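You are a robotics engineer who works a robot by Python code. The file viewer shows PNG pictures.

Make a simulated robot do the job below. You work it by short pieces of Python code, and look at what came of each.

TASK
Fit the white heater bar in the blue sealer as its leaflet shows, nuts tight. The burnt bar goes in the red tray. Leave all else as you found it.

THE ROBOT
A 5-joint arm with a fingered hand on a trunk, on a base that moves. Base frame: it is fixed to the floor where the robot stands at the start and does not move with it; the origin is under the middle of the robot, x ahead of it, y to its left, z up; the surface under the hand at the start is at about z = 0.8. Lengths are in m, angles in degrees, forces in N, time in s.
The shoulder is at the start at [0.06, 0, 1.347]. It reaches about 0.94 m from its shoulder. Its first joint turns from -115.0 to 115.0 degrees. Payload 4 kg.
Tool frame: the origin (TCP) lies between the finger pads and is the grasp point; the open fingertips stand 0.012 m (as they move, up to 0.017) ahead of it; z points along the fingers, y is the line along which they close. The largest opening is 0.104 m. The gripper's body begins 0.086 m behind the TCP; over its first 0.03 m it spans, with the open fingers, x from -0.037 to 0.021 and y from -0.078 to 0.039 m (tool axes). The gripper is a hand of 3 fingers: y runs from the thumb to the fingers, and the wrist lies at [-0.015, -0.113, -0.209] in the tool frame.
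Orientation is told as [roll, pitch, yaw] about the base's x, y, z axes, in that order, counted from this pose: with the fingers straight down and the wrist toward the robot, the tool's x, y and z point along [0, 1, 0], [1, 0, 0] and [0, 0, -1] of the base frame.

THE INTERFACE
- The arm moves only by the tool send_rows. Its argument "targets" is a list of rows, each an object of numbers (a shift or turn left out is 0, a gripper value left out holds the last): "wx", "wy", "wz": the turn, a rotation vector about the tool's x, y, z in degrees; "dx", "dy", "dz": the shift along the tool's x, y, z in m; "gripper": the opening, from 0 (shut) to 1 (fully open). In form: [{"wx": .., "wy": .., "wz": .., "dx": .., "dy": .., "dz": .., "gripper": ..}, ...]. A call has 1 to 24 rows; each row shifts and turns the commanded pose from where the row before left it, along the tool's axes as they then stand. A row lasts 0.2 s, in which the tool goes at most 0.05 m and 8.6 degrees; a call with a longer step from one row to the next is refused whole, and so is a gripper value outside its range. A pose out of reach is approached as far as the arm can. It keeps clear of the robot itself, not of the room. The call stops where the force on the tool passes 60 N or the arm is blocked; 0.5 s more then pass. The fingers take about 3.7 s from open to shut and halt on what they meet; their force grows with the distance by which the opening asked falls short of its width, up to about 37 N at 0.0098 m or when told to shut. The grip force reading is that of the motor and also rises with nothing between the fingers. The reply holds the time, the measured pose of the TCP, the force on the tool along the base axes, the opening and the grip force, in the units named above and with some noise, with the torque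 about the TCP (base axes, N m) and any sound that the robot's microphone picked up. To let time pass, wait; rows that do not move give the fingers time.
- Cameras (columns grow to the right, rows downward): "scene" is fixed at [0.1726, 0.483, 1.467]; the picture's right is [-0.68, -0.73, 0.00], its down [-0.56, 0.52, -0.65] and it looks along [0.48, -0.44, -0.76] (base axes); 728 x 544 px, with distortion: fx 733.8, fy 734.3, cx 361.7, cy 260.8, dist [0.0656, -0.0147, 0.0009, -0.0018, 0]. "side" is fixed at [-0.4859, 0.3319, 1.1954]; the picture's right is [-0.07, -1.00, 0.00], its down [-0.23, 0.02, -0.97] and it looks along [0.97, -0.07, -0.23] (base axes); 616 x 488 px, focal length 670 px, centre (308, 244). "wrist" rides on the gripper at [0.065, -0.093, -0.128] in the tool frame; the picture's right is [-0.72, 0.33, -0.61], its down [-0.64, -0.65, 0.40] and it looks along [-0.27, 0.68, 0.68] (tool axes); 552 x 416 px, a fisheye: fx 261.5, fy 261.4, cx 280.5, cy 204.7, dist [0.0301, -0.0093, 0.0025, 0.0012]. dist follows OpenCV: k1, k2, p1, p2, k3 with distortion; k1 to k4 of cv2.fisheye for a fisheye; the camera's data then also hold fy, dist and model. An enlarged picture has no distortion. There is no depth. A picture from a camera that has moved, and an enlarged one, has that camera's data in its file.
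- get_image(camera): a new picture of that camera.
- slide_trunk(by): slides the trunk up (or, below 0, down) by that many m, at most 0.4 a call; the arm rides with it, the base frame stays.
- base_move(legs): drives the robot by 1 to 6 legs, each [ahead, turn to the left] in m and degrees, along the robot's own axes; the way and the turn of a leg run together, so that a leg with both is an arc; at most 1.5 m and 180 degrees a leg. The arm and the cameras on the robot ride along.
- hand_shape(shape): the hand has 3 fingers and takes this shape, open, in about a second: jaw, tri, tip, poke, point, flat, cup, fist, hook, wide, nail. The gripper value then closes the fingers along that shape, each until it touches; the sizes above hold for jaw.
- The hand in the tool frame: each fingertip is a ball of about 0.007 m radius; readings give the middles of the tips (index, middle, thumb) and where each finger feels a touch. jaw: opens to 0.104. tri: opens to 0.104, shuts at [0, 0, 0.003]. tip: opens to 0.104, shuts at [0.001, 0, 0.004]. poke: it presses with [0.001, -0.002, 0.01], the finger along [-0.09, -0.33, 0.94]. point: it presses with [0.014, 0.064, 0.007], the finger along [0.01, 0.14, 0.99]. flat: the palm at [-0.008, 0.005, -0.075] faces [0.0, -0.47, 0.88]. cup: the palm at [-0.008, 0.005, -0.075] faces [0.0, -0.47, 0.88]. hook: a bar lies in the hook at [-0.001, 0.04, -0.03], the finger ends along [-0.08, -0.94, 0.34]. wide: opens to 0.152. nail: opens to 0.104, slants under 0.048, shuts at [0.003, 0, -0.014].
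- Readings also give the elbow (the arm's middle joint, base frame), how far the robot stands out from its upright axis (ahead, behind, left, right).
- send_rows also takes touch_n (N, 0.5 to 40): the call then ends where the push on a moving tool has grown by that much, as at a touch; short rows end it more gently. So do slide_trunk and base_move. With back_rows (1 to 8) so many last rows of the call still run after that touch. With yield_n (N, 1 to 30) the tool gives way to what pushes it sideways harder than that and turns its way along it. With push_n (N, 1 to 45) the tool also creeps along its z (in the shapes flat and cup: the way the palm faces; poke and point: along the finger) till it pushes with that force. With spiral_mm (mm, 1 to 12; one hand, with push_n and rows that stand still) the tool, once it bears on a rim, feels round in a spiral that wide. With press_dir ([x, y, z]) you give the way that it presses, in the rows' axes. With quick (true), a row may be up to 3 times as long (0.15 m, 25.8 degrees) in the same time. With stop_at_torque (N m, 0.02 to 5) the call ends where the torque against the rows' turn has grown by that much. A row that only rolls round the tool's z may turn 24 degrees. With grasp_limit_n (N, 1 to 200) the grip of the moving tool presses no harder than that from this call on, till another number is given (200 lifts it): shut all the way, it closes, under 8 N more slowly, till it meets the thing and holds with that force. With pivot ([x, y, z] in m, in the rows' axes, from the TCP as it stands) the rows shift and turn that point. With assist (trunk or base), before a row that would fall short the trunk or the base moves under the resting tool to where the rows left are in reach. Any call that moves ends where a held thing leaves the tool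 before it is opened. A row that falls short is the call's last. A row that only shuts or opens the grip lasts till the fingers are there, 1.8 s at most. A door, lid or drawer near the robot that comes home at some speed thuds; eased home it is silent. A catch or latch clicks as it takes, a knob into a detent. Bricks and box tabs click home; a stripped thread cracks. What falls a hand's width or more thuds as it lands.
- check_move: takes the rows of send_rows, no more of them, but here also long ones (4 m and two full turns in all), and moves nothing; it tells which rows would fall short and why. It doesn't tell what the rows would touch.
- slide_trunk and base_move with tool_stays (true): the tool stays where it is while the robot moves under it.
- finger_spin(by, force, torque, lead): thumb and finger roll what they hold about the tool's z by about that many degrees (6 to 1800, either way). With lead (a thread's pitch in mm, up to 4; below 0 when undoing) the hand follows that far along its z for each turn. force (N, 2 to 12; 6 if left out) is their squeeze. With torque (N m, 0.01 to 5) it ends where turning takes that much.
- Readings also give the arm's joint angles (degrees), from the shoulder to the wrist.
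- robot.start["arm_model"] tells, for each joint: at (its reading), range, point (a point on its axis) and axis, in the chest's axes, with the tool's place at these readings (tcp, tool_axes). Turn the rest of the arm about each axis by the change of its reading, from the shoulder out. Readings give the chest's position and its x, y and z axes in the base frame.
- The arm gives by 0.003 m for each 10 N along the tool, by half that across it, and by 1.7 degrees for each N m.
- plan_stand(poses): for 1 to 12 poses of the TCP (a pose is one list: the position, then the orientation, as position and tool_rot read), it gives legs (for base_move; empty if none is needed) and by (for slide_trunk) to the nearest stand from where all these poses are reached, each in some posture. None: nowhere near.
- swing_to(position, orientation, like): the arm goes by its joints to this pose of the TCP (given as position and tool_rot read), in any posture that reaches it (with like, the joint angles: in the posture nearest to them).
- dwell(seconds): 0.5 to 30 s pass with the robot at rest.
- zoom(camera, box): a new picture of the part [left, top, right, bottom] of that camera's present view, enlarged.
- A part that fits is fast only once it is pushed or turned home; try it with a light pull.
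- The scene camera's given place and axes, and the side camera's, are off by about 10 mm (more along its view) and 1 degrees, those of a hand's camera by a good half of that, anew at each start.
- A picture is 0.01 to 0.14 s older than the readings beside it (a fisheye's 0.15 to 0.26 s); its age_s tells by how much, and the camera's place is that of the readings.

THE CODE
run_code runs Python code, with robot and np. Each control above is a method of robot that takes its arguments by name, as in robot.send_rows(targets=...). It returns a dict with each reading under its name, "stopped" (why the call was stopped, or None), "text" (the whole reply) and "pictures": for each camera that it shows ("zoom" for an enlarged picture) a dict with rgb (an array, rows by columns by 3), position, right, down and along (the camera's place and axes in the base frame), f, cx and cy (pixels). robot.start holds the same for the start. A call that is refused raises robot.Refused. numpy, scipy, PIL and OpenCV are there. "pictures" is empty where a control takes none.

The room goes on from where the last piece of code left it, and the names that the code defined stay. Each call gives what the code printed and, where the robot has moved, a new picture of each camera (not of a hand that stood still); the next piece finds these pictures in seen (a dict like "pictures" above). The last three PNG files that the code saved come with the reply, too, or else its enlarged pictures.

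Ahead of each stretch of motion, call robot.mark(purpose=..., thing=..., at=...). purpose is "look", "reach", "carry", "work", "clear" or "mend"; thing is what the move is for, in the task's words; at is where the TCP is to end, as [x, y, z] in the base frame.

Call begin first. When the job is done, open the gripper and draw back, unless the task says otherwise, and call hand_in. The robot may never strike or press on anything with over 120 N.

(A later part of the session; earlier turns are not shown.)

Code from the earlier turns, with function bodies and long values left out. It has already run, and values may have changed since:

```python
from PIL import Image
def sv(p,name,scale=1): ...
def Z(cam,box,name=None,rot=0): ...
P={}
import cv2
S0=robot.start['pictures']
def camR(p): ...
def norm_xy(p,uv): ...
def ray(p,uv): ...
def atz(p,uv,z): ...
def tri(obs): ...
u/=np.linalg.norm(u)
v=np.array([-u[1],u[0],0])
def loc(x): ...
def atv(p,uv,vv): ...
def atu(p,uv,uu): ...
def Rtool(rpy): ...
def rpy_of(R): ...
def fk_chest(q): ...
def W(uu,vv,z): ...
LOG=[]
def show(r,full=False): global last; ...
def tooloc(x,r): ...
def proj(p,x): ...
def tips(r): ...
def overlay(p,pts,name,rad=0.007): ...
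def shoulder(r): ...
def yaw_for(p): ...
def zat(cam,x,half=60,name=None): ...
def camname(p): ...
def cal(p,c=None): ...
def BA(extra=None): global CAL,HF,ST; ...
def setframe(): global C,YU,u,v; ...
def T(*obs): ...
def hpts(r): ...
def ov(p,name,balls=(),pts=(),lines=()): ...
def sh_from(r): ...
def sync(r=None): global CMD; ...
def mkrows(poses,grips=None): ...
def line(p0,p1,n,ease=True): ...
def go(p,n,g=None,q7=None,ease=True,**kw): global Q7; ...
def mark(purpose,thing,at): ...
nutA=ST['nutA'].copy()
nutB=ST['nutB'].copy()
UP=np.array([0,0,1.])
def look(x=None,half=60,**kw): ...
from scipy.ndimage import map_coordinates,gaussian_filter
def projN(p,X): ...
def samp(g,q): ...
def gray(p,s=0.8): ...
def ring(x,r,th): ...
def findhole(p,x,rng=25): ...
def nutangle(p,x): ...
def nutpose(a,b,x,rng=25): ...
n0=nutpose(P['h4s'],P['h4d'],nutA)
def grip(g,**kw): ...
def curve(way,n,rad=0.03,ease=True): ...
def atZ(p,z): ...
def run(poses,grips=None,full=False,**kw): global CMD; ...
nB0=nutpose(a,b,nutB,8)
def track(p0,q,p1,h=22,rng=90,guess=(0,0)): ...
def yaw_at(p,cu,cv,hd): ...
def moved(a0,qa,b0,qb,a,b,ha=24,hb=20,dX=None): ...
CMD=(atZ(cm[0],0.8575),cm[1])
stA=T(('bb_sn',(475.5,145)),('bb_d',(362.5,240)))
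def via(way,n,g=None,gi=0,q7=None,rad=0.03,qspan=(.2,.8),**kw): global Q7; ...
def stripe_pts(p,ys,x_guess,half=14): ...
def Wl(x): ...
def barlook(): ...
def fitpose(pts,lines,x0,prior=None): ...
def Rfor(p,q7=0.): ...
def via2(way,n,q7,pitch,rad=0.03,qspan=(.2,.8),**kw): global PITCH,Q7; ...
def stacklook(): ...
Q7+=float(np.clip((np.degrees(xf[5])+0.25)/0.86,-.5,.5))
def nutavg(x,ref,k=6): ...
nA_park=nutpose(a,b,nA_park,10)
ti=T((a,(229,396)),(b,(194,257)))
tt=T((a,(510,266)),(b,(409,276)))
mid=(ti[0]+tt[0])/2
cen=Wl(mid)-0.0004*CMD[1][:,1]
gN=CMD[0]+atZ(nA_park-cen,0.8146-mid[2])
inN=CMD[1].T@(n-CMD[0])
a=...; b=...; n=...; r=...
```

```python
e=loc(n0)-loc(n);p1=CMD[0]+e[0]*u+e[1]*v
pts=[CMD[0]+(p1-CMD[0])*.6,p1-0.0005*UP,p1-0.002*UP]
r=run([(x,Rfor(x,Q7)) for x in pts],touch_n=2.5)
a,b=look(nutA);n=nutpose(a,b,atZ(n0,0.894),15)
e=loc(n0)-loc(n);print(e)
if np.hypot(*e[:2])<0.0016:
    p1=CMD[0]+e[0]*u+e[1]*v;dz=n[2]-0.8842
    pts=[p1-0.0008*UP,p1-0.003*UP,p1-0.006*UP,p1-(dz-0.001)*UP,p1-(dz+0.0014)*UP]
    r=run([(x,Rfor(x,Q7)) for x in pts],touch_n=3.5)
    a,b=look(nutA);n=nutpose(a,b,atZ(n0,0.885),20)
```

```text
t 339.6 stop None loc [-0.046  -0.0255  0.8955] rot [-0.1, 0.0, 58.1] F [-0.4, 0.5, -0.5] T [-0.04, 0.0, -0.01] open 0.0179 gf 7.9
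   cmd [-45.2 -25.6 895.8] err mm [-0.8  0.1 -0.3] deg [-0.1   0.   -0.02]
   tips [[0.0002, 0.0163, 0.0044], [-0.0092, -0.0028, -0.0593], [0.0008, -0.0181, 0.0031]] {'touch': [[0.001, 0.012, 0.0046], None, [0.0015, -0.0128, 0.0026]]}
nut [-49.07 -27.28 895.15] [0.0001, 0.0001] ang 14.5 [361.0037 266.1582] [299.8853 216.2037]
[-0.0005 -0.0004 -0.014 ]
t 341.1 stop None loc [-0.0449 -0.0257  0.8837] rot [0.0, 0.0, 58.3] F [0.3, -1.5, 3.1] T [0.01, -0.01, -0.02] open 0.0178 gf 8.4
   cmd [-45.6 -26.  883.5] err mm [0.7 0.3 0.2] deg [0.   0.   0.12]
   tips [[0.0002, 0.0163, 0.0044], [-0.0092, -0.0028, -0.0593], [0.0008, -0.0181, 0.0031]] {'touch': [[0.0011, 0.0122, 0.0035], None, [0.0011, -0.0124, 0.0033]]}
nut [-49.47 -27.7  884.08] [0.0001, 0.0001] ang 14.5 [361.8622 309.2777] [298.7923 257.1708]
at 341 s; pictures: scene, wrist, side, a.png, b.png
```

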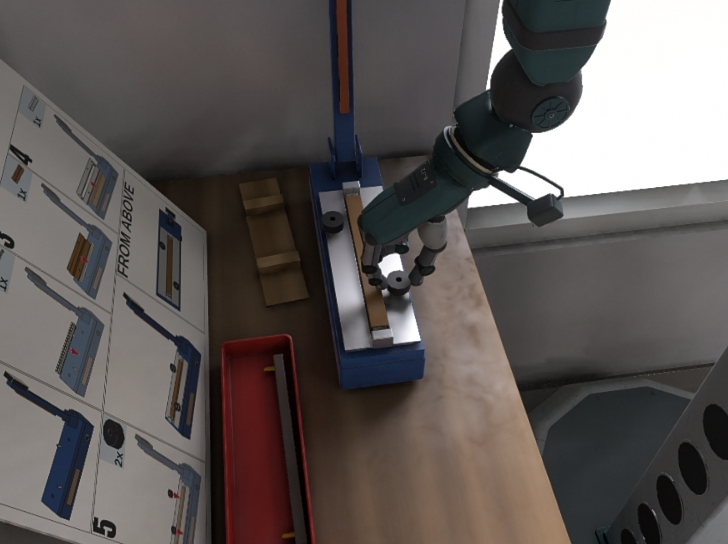

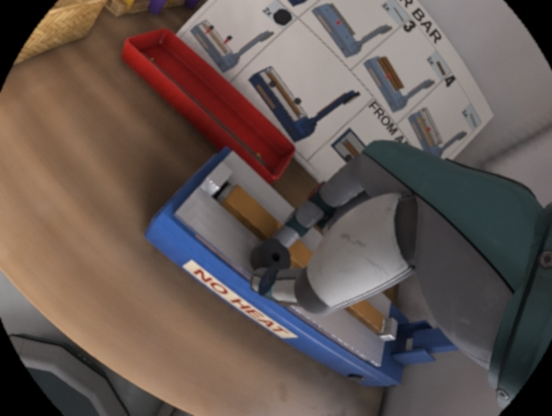

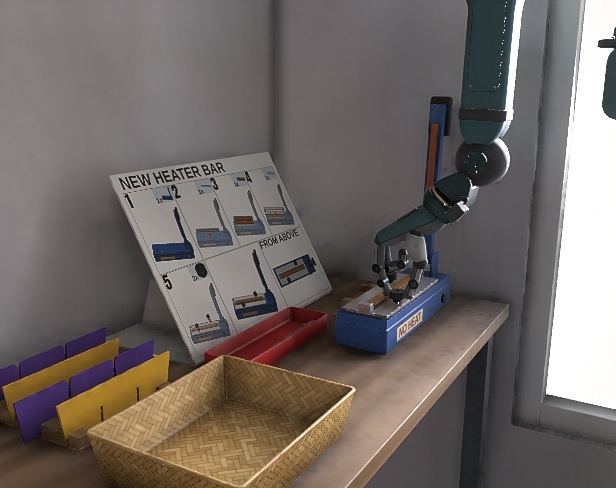

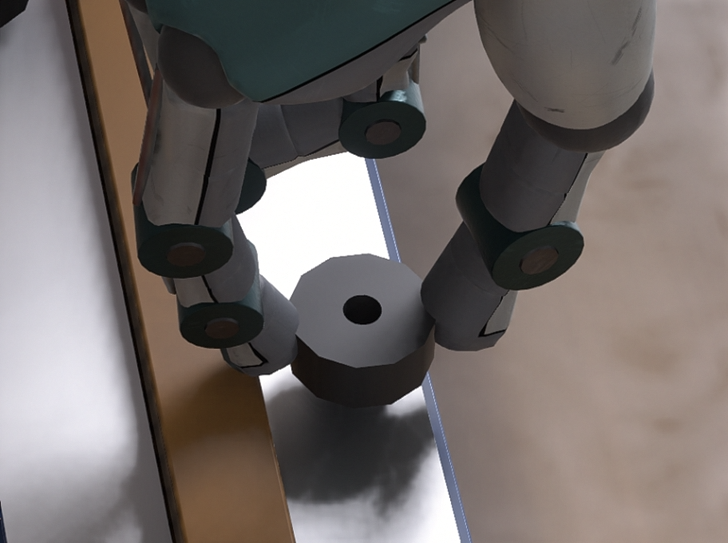

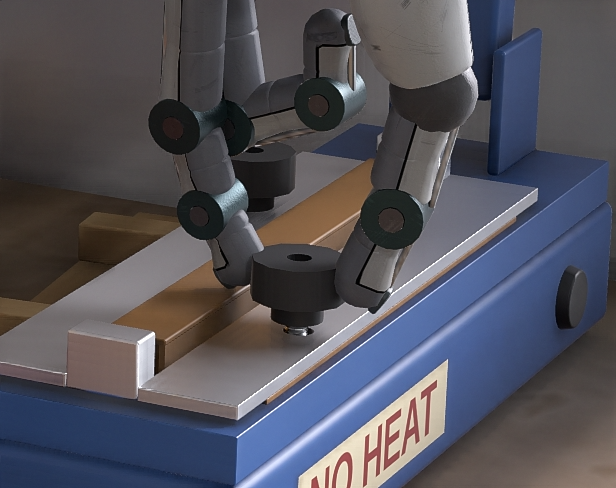

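```python
p1=CMD[0]-0.0007*u-0.0009*v-0.0003*UP
mark('work','near nut',p1)
r=go(p1,1)
r=show(robot.finger_spin(by=420,force=7));print(r['fingers rolled'],r['strokes'],[l for l in r['text'].split('\n') if 'sound' in l])
a,b=look(nutA);n=nutpose(a,b,n,14)
```

```text
t 341.7 stop None loc [-0.0473 -0.0264  0.8841] rot [0.0, 0.0, 58.3] F [2.4, -2.0, 2.3] T [0.01, -0.02, -0.03] open 0.018 gf 7.8
   cmd [-46.3 -26.9 883.2] err mm [-1.   0.5  0.9] deg [0.   0.   0.04]
   tips [[-0.0004, 0.0172, 0.004], [-0.0092, -0.0028, -0.0593], [-0.0001, -0.0173, 0.0031]] {'touch': [[0.0, 0.012, 0.0036], None, [0.0002, -0.013, 0.0042]]}
t 364.1 stop None loc [-0.046  -0.0271  0.8831] rot [0.0, 0.0, 58.3] F [0.1, 0.8, 0.7] T [0.03, 0.0, -0.03] open 0.0219 gf 0.0
423.0 11 []
nut [-49.41 -27.73 882.5 ] [0.0, 0.0] ang 27.5 [361.5248 315.0068] [298.8543 262.7741]
at 364 s; pictures: scene, wrist, side, a.png, b.png
```

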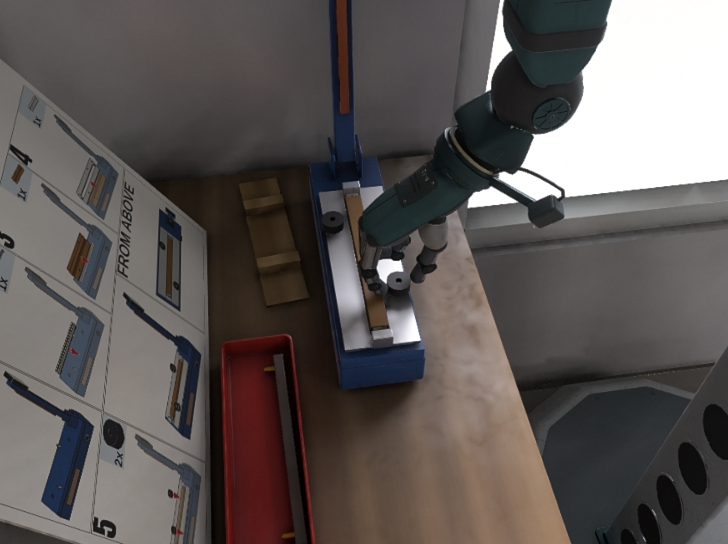

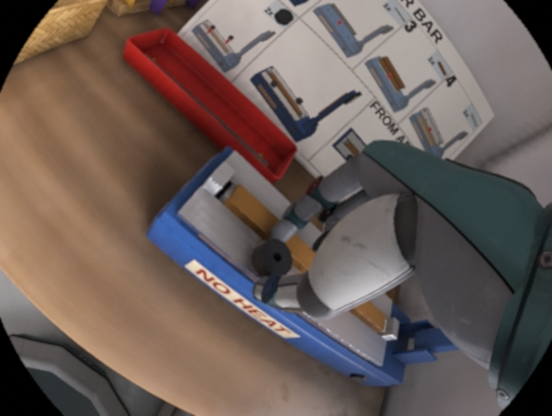

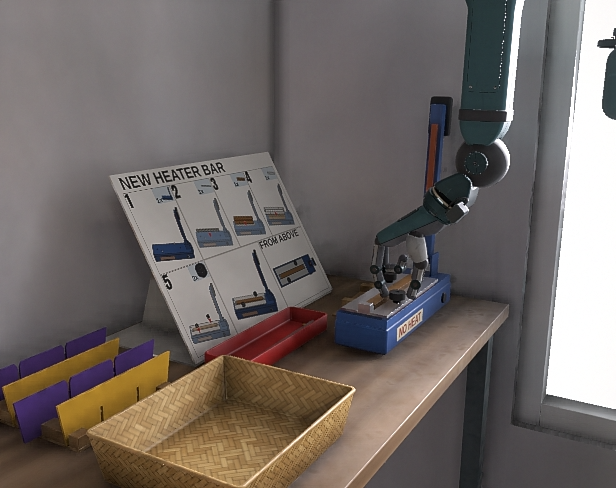

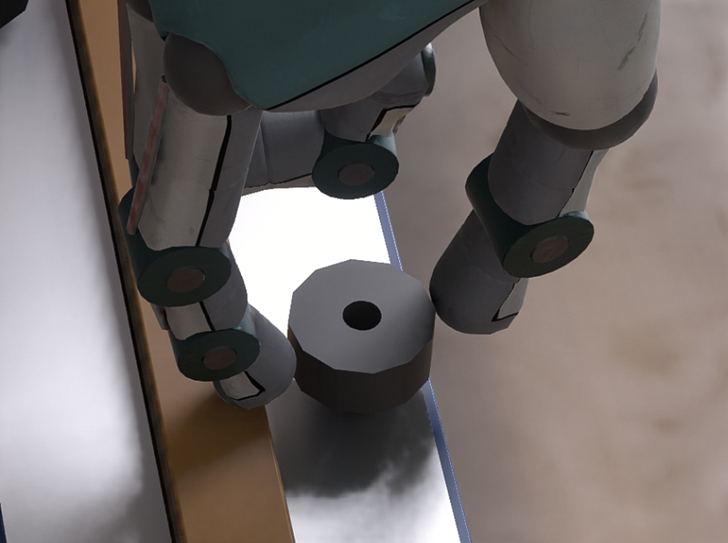

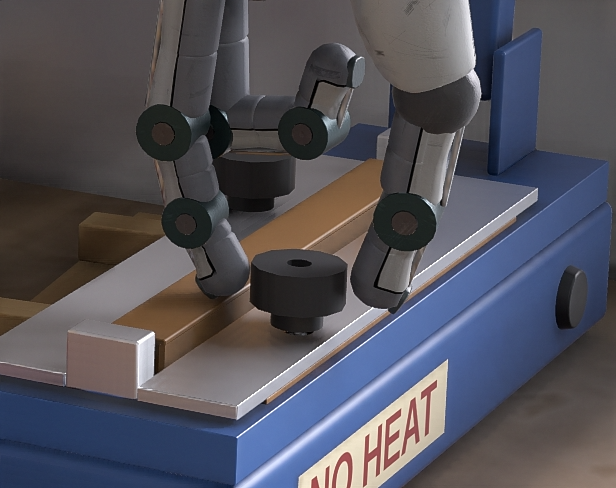

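```python
r=show(robot.finger_spin(by=430,force=11),True)
a,b=look(nutA);n=nutpose(a,b,n,14)
```

```text
time_s: 388.9
position: [0.5068, 0.1207, 0.8828]
tool_rot: [0.0, 0.0, 58.3]
contact_force: [0.1, -0.1, 0.8]
mean force: [0.15, -0.77, 0.21]
torque: [-0.01, -0.01, 0.02]
opening: 0.0269
grasp_force: 0.1
shape: tip
fingertips: [[0.0068, 0.0203, 0.0038], [-0.0078, -0.0027, -0.0511], [-0.0062, -0.0201, 0.0027]]
joint angles: [-91.4, 66.9, 0.0, 112.3, 0.0, -36.1, 0.0]
elbow: [0.4371, -0.0197, 1.4456]
trunk travel left (down, up): [-0.86, 0.13]
robot x, y, heading: [0.2155, -0.2653, -33.4]
stands out: [0.286, 0.286, 0.529, 0.326]
chest position: [0.2144, -0.2654, 1.3479]
chest axes: [[0.8366, -0.5479, 0.0], [0.5479, 0.8366, -0.0003], [0.0001, 0.0002, 1.0]]
fingers rolled: 429.0
strokes: 11
nut [-49.41 -27.74 881.01] [0.0, 0.0] ang 29.5 [361.1767 320.7006] [298.7385 268.1247]
at 389 s; pictures: scene, wrist, side, a.png, b.png
```

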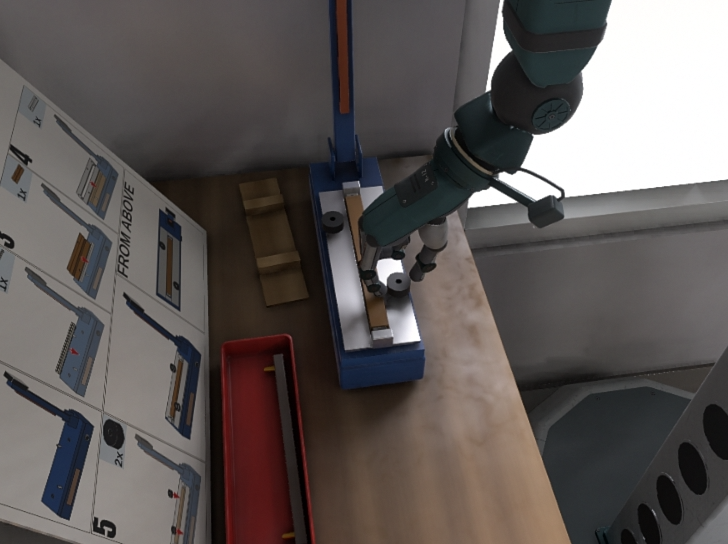

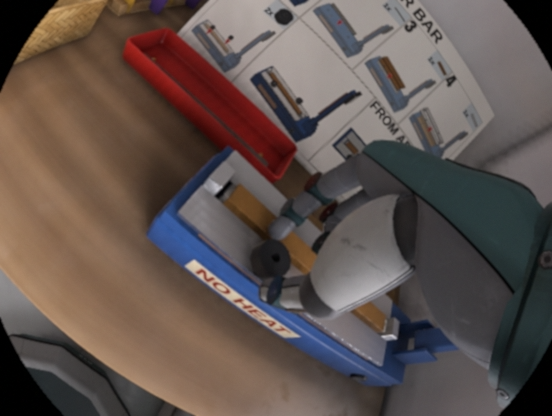

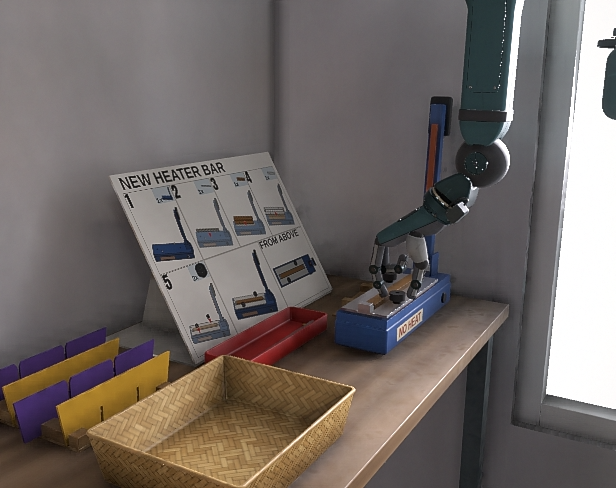

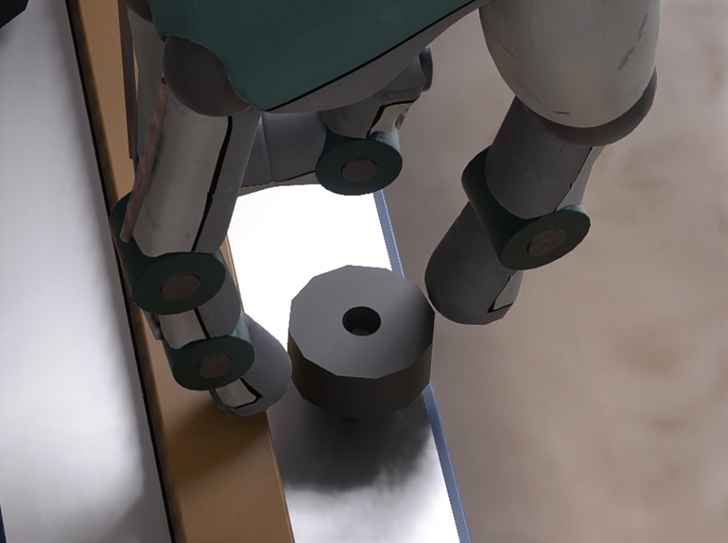

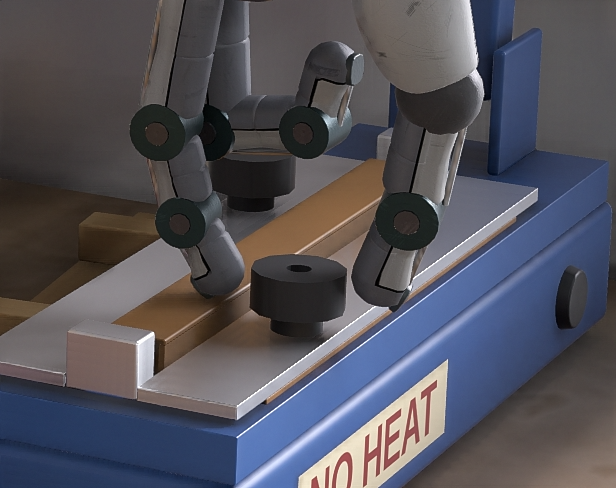

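```python
_=nutavg(n,nutA,3)
r=show(robot.finger_spin(by=45,force=12),True)
a,b=look(nutA);n=nutpose(a,b,n,8);_=nutavg(n,nutA,3)
```

```text
[-49.4136 -27.7434 881.0129 361.2151 320.7045 298.7491 268.1395] [0.0023 0.0027 0.0012 0.0147 0.     0.0141 0.    ] ang 29.5
time_s: 398.1
position: [0.5068, 0.1207, 0.8828]
tool_rot: [0.0, 0.0, 58.3]
contact_force: [0.4, -0.5, -0.4]
mean force: [-0.01, -1.22, 0.03]
torque: [0.01, 0.01, -0.02]
opening: 0.0265
grasp_force: 0.2
shape: tip
fingertips: [[0.0049, 0.02, 0.0043], [-0.0091, -0.0032, -0.0504], [-0.0049, -0.021, 0.0031]]
joint angles: [-91.4, 66.9, 0.0, 112.3, 0.0, -36.1, 0.0]
elbow: [0.4373, -0.0197, 1.4446]
trunk travel left (down, up): [-0.86, 0.13]
robot x, y, heading: [0.2155, -0.2653, -33.4]
stands out: [0.286, 0.286, 0.529, 0.326]
chest position: [0.2145, -0.2654, 1.3479]
chest axes: [[0.8366, -0.5478, 0.0], [0.5478, 0.8366, -0.0003], [0.0001, 0.0002, 1.0]]
fingers rolled: 44.0
strokes: 3
nut [-49.5  -27.69 881.02] [0.0, 0.0] ang 1.0 [361.1638 320.9587] [298.3075 268.2538]
[-49.5116 -27.6934 881.0217 361.1949 320.9571 298.2929 268.2537] [0.0021 0.0014 0.0011 0.0001 0.     0.0124 0.    ] ang 1.0
at 398 s; pictures: scene, wrist, side, a.png, b.png
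```

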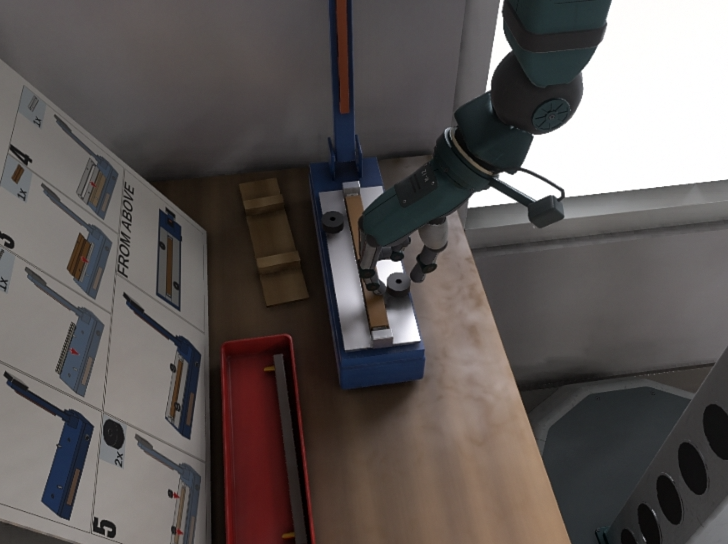

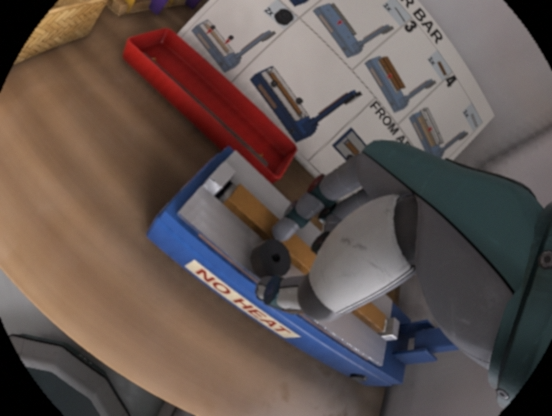

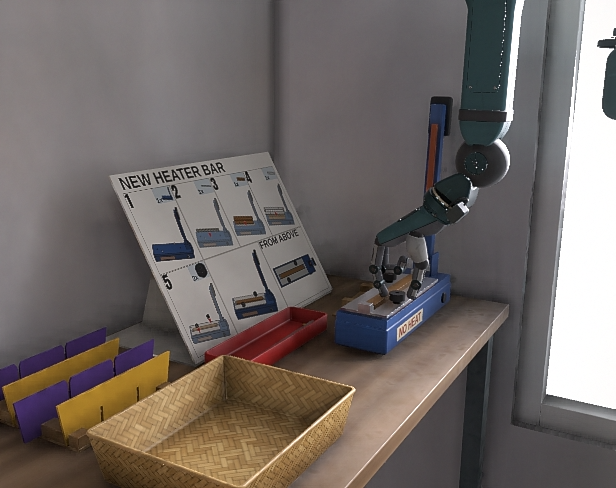

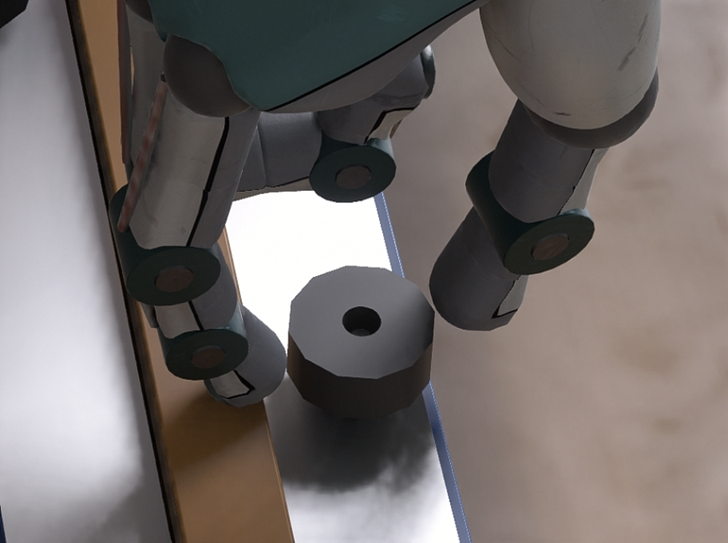

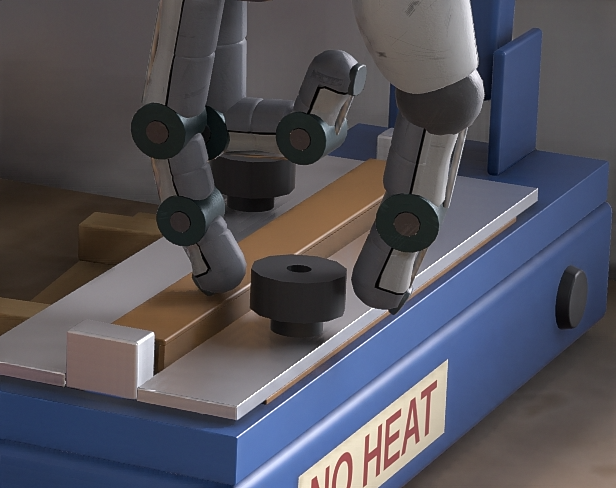

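```python
S_now=[zat('scene',nutA,60) for _ in range(8)]
m=np.mean([p['rgb'].astype(float).mean(2) for p in S_now],0)[255:385,280:445]
def enh(m):
    h=m-gaussian_filter(m,5);return cv2.resize(np.clip(128+h*40,0,255).astype('uint8'),None,fx=4,fy=4,interpolation=cv2.INTER_CUBIC)
m0=P['h4s']['rgb'].astype(float).mean(2)[255:385,280:445]
Image.fromarray(np.hstack([enh(m),enh(m0)])).save('a.png')
print([ (l['time_s'],[k for k in l if 'sound' in k or 'heard' in k]) for l in LOG if any('sound' in k or 'heard' in k for k in l)])
print(set(k for l in LOG for k in l))
```

```text
[]
{'stopped in row 7', 'mean force', 'contact_force', 'joint angles', 'stands out', 'grasp_force', 'tool_rot', 'chest position', 'torque', 'robot x, y, heading', 'strokes', 'trunk travel left (down, up)', 'chest axes', 'fingers rolled', 'fingertips', 'shape', 'text', 'stopped in row 8', 'time_s', 'position', "joints allow a turn about the tool's z of", 'stopped in row 6', 'elbow', 'stopped', 'stopped in row 9', 'touch', 'opening'}
at 398 s; pictures: a.png
```

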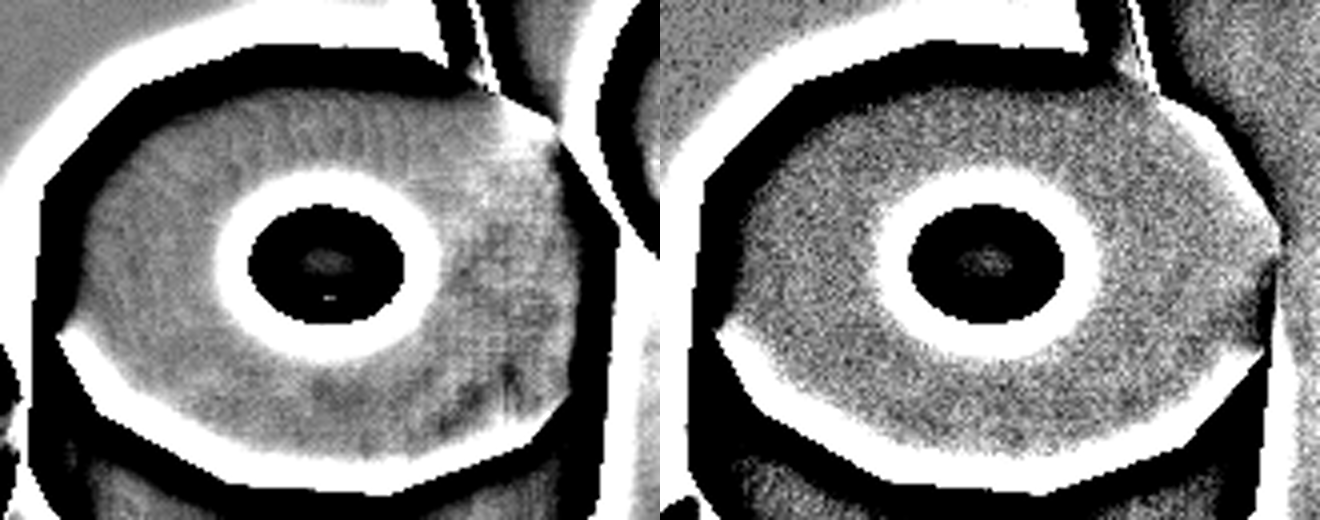

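```python
pe=W(-0.08,-0.17,0.97)
mark('clear','sealer',pe)
r=via([atZ(CMD[0],0.94),pe],14,g=1.0,gi=1,rad=0.03)
a=Z('scene',[220,140,460,400],'a.png');b=Z('side',[332,255,434,336],'b.png');Z('scene',[190,320,400,544],'c.png')
_=nutavg(atZ(n0,0.881),nutA,2);_=nutavg(atZ(nB0,0.881),nutB,2)
for nm,q in[('sealer corner',(422,350)),('sealer arm',(345,110)),('rest',(268,304)),('tray',(289,338)),('leaflet',(205,232))]:
    t,m=track(S0['scene'],q,r['pictures']['scene'] if 'scene' in r['pictures'] else robot.get_image(camera='scene')['pictures']['scene'],12,10);print(nm,np.round(t-q,2),round(m,2))
```

```text
t 400.9 stop None loc [-0.0769 -0.1538  0.9668] rot [0.1, 0.1, 63.7] F [0.0, 0.3, -0.4] T [-0.01, 0.02, -0.04] open 0.1041 gf 0.0
   cmd [ -80. -170.  970.] err mm [ 3.1 16.2 -3.2] deg [ 0.1   0.1  -1.07]
   tips [[-0.0007, 0.0581, 0.0019], [-0.0089, -0.0041, -0.0468], [0.0001, -0.06, 0.002]] {'out of reach, approached as far as the arm can': "row 12 (row 12: the arm would meet the robot's body; short by 0.006 m and 0.0 degrees)"}
[-49.5169 -27.682  881.0841 361.157  320.7456 298.2467 268.0311] [0.001  0.0007 0.0006 0.007  0.     0.     0.    ] ang 2.0
[ 49.4809  27.7616 881.1004 361.1227 315.0982 298.9732 264.4128] [0.0104 0.0075 0.0055 0.0598 0.     0.     0.    ] ang 23.0
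sealer corner [0.23 0.91] 0.95
sealer arm [0.08 0.09] 0.99
rest [-0.24  0.12] 0.68
tray [-0.    0.01] 0.98
leaflet [ 0.06 -0.  ] 1.0
at 401 s; pictures: scene, wrist, side, a.png, b.png, c.png
```

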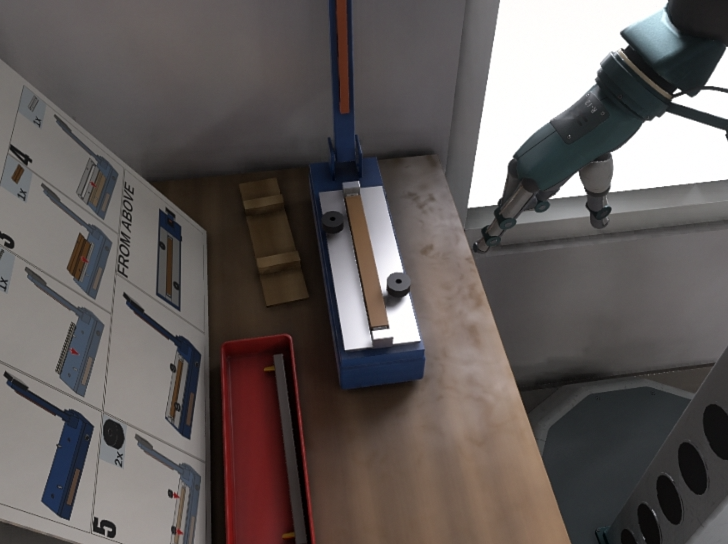

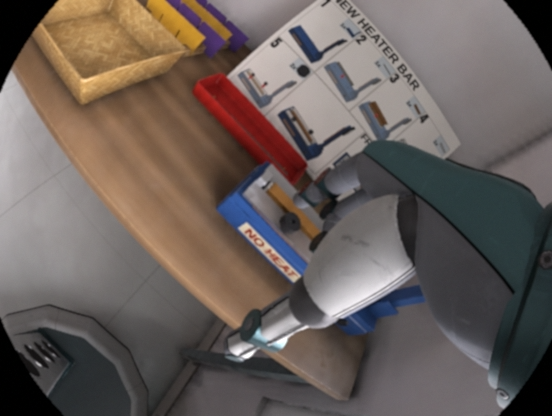

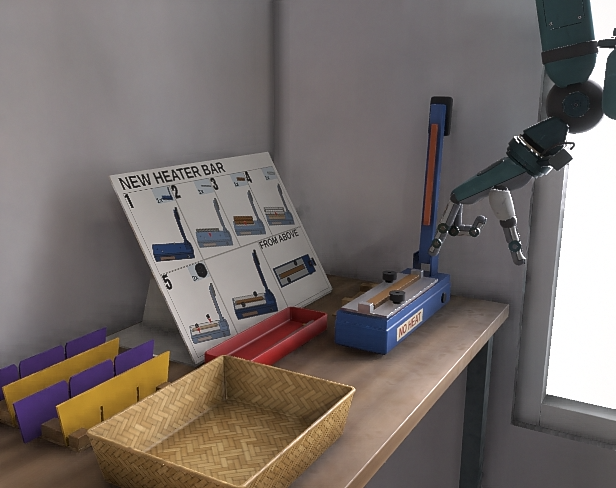

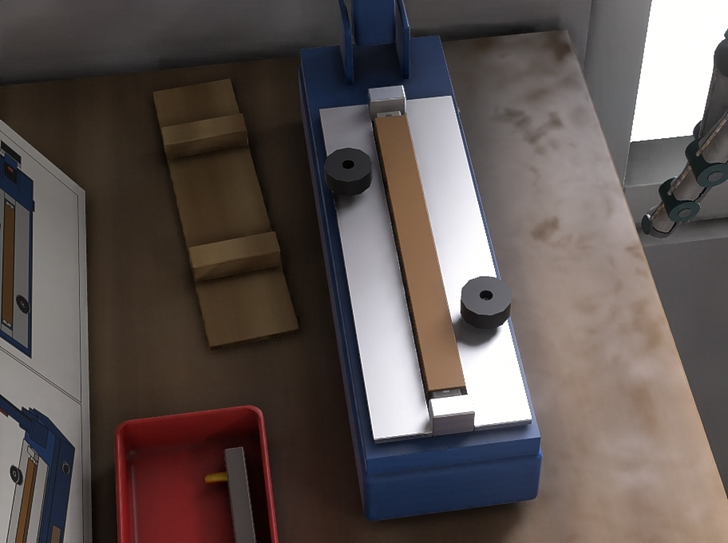

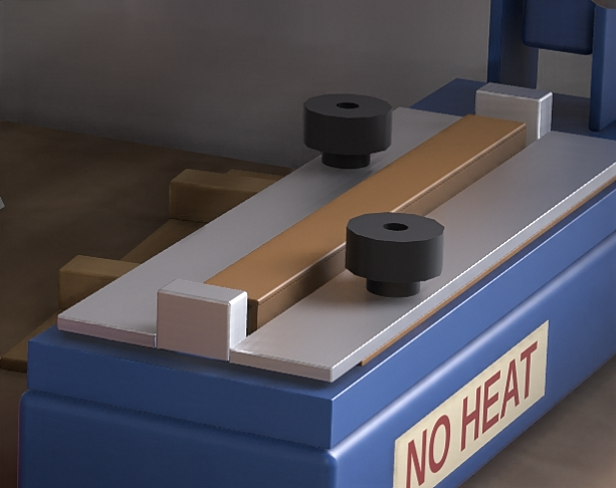

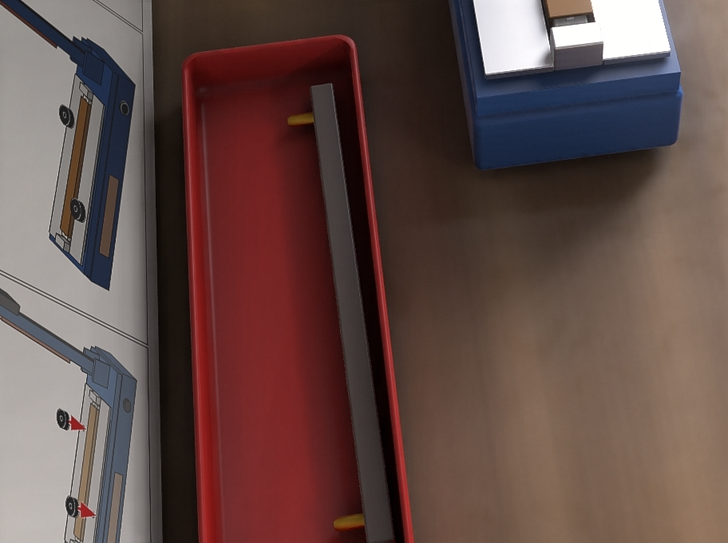

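```python
from PIL import Image
for c in ["scene","side","wrist"]:
    r = robot.get_image(camera=c)
    p = r["pictures"][c]
    Image.fromarray(p["rgb"]).save(f"/tmp/final_{c}.png")
print(r["text"])
```

```text
taken
at 401 s; pictures: final_scene.png, final_side.png, final_wrist.png
```

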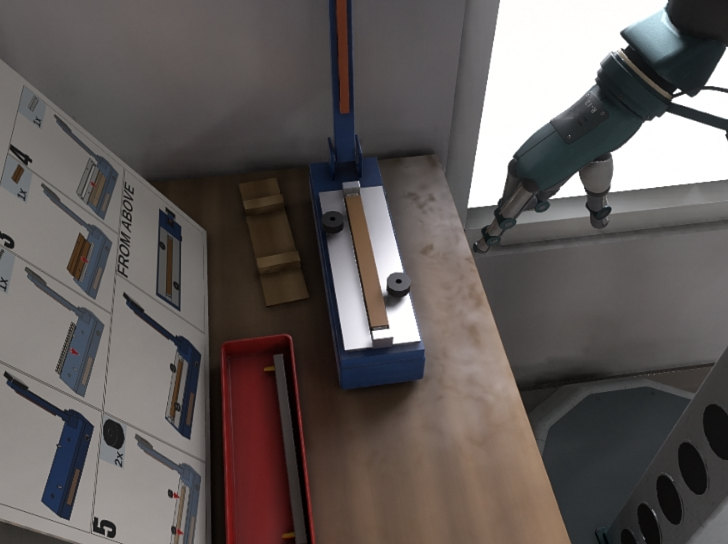

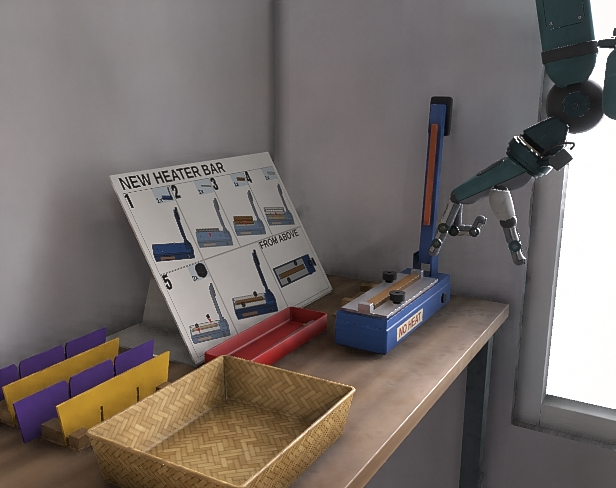

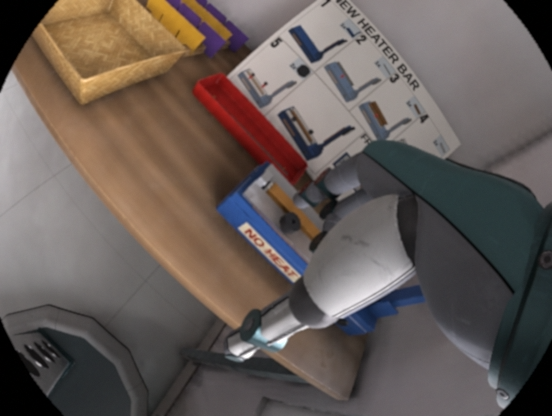

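Request:
hand_in()

```text
Handed in.
```

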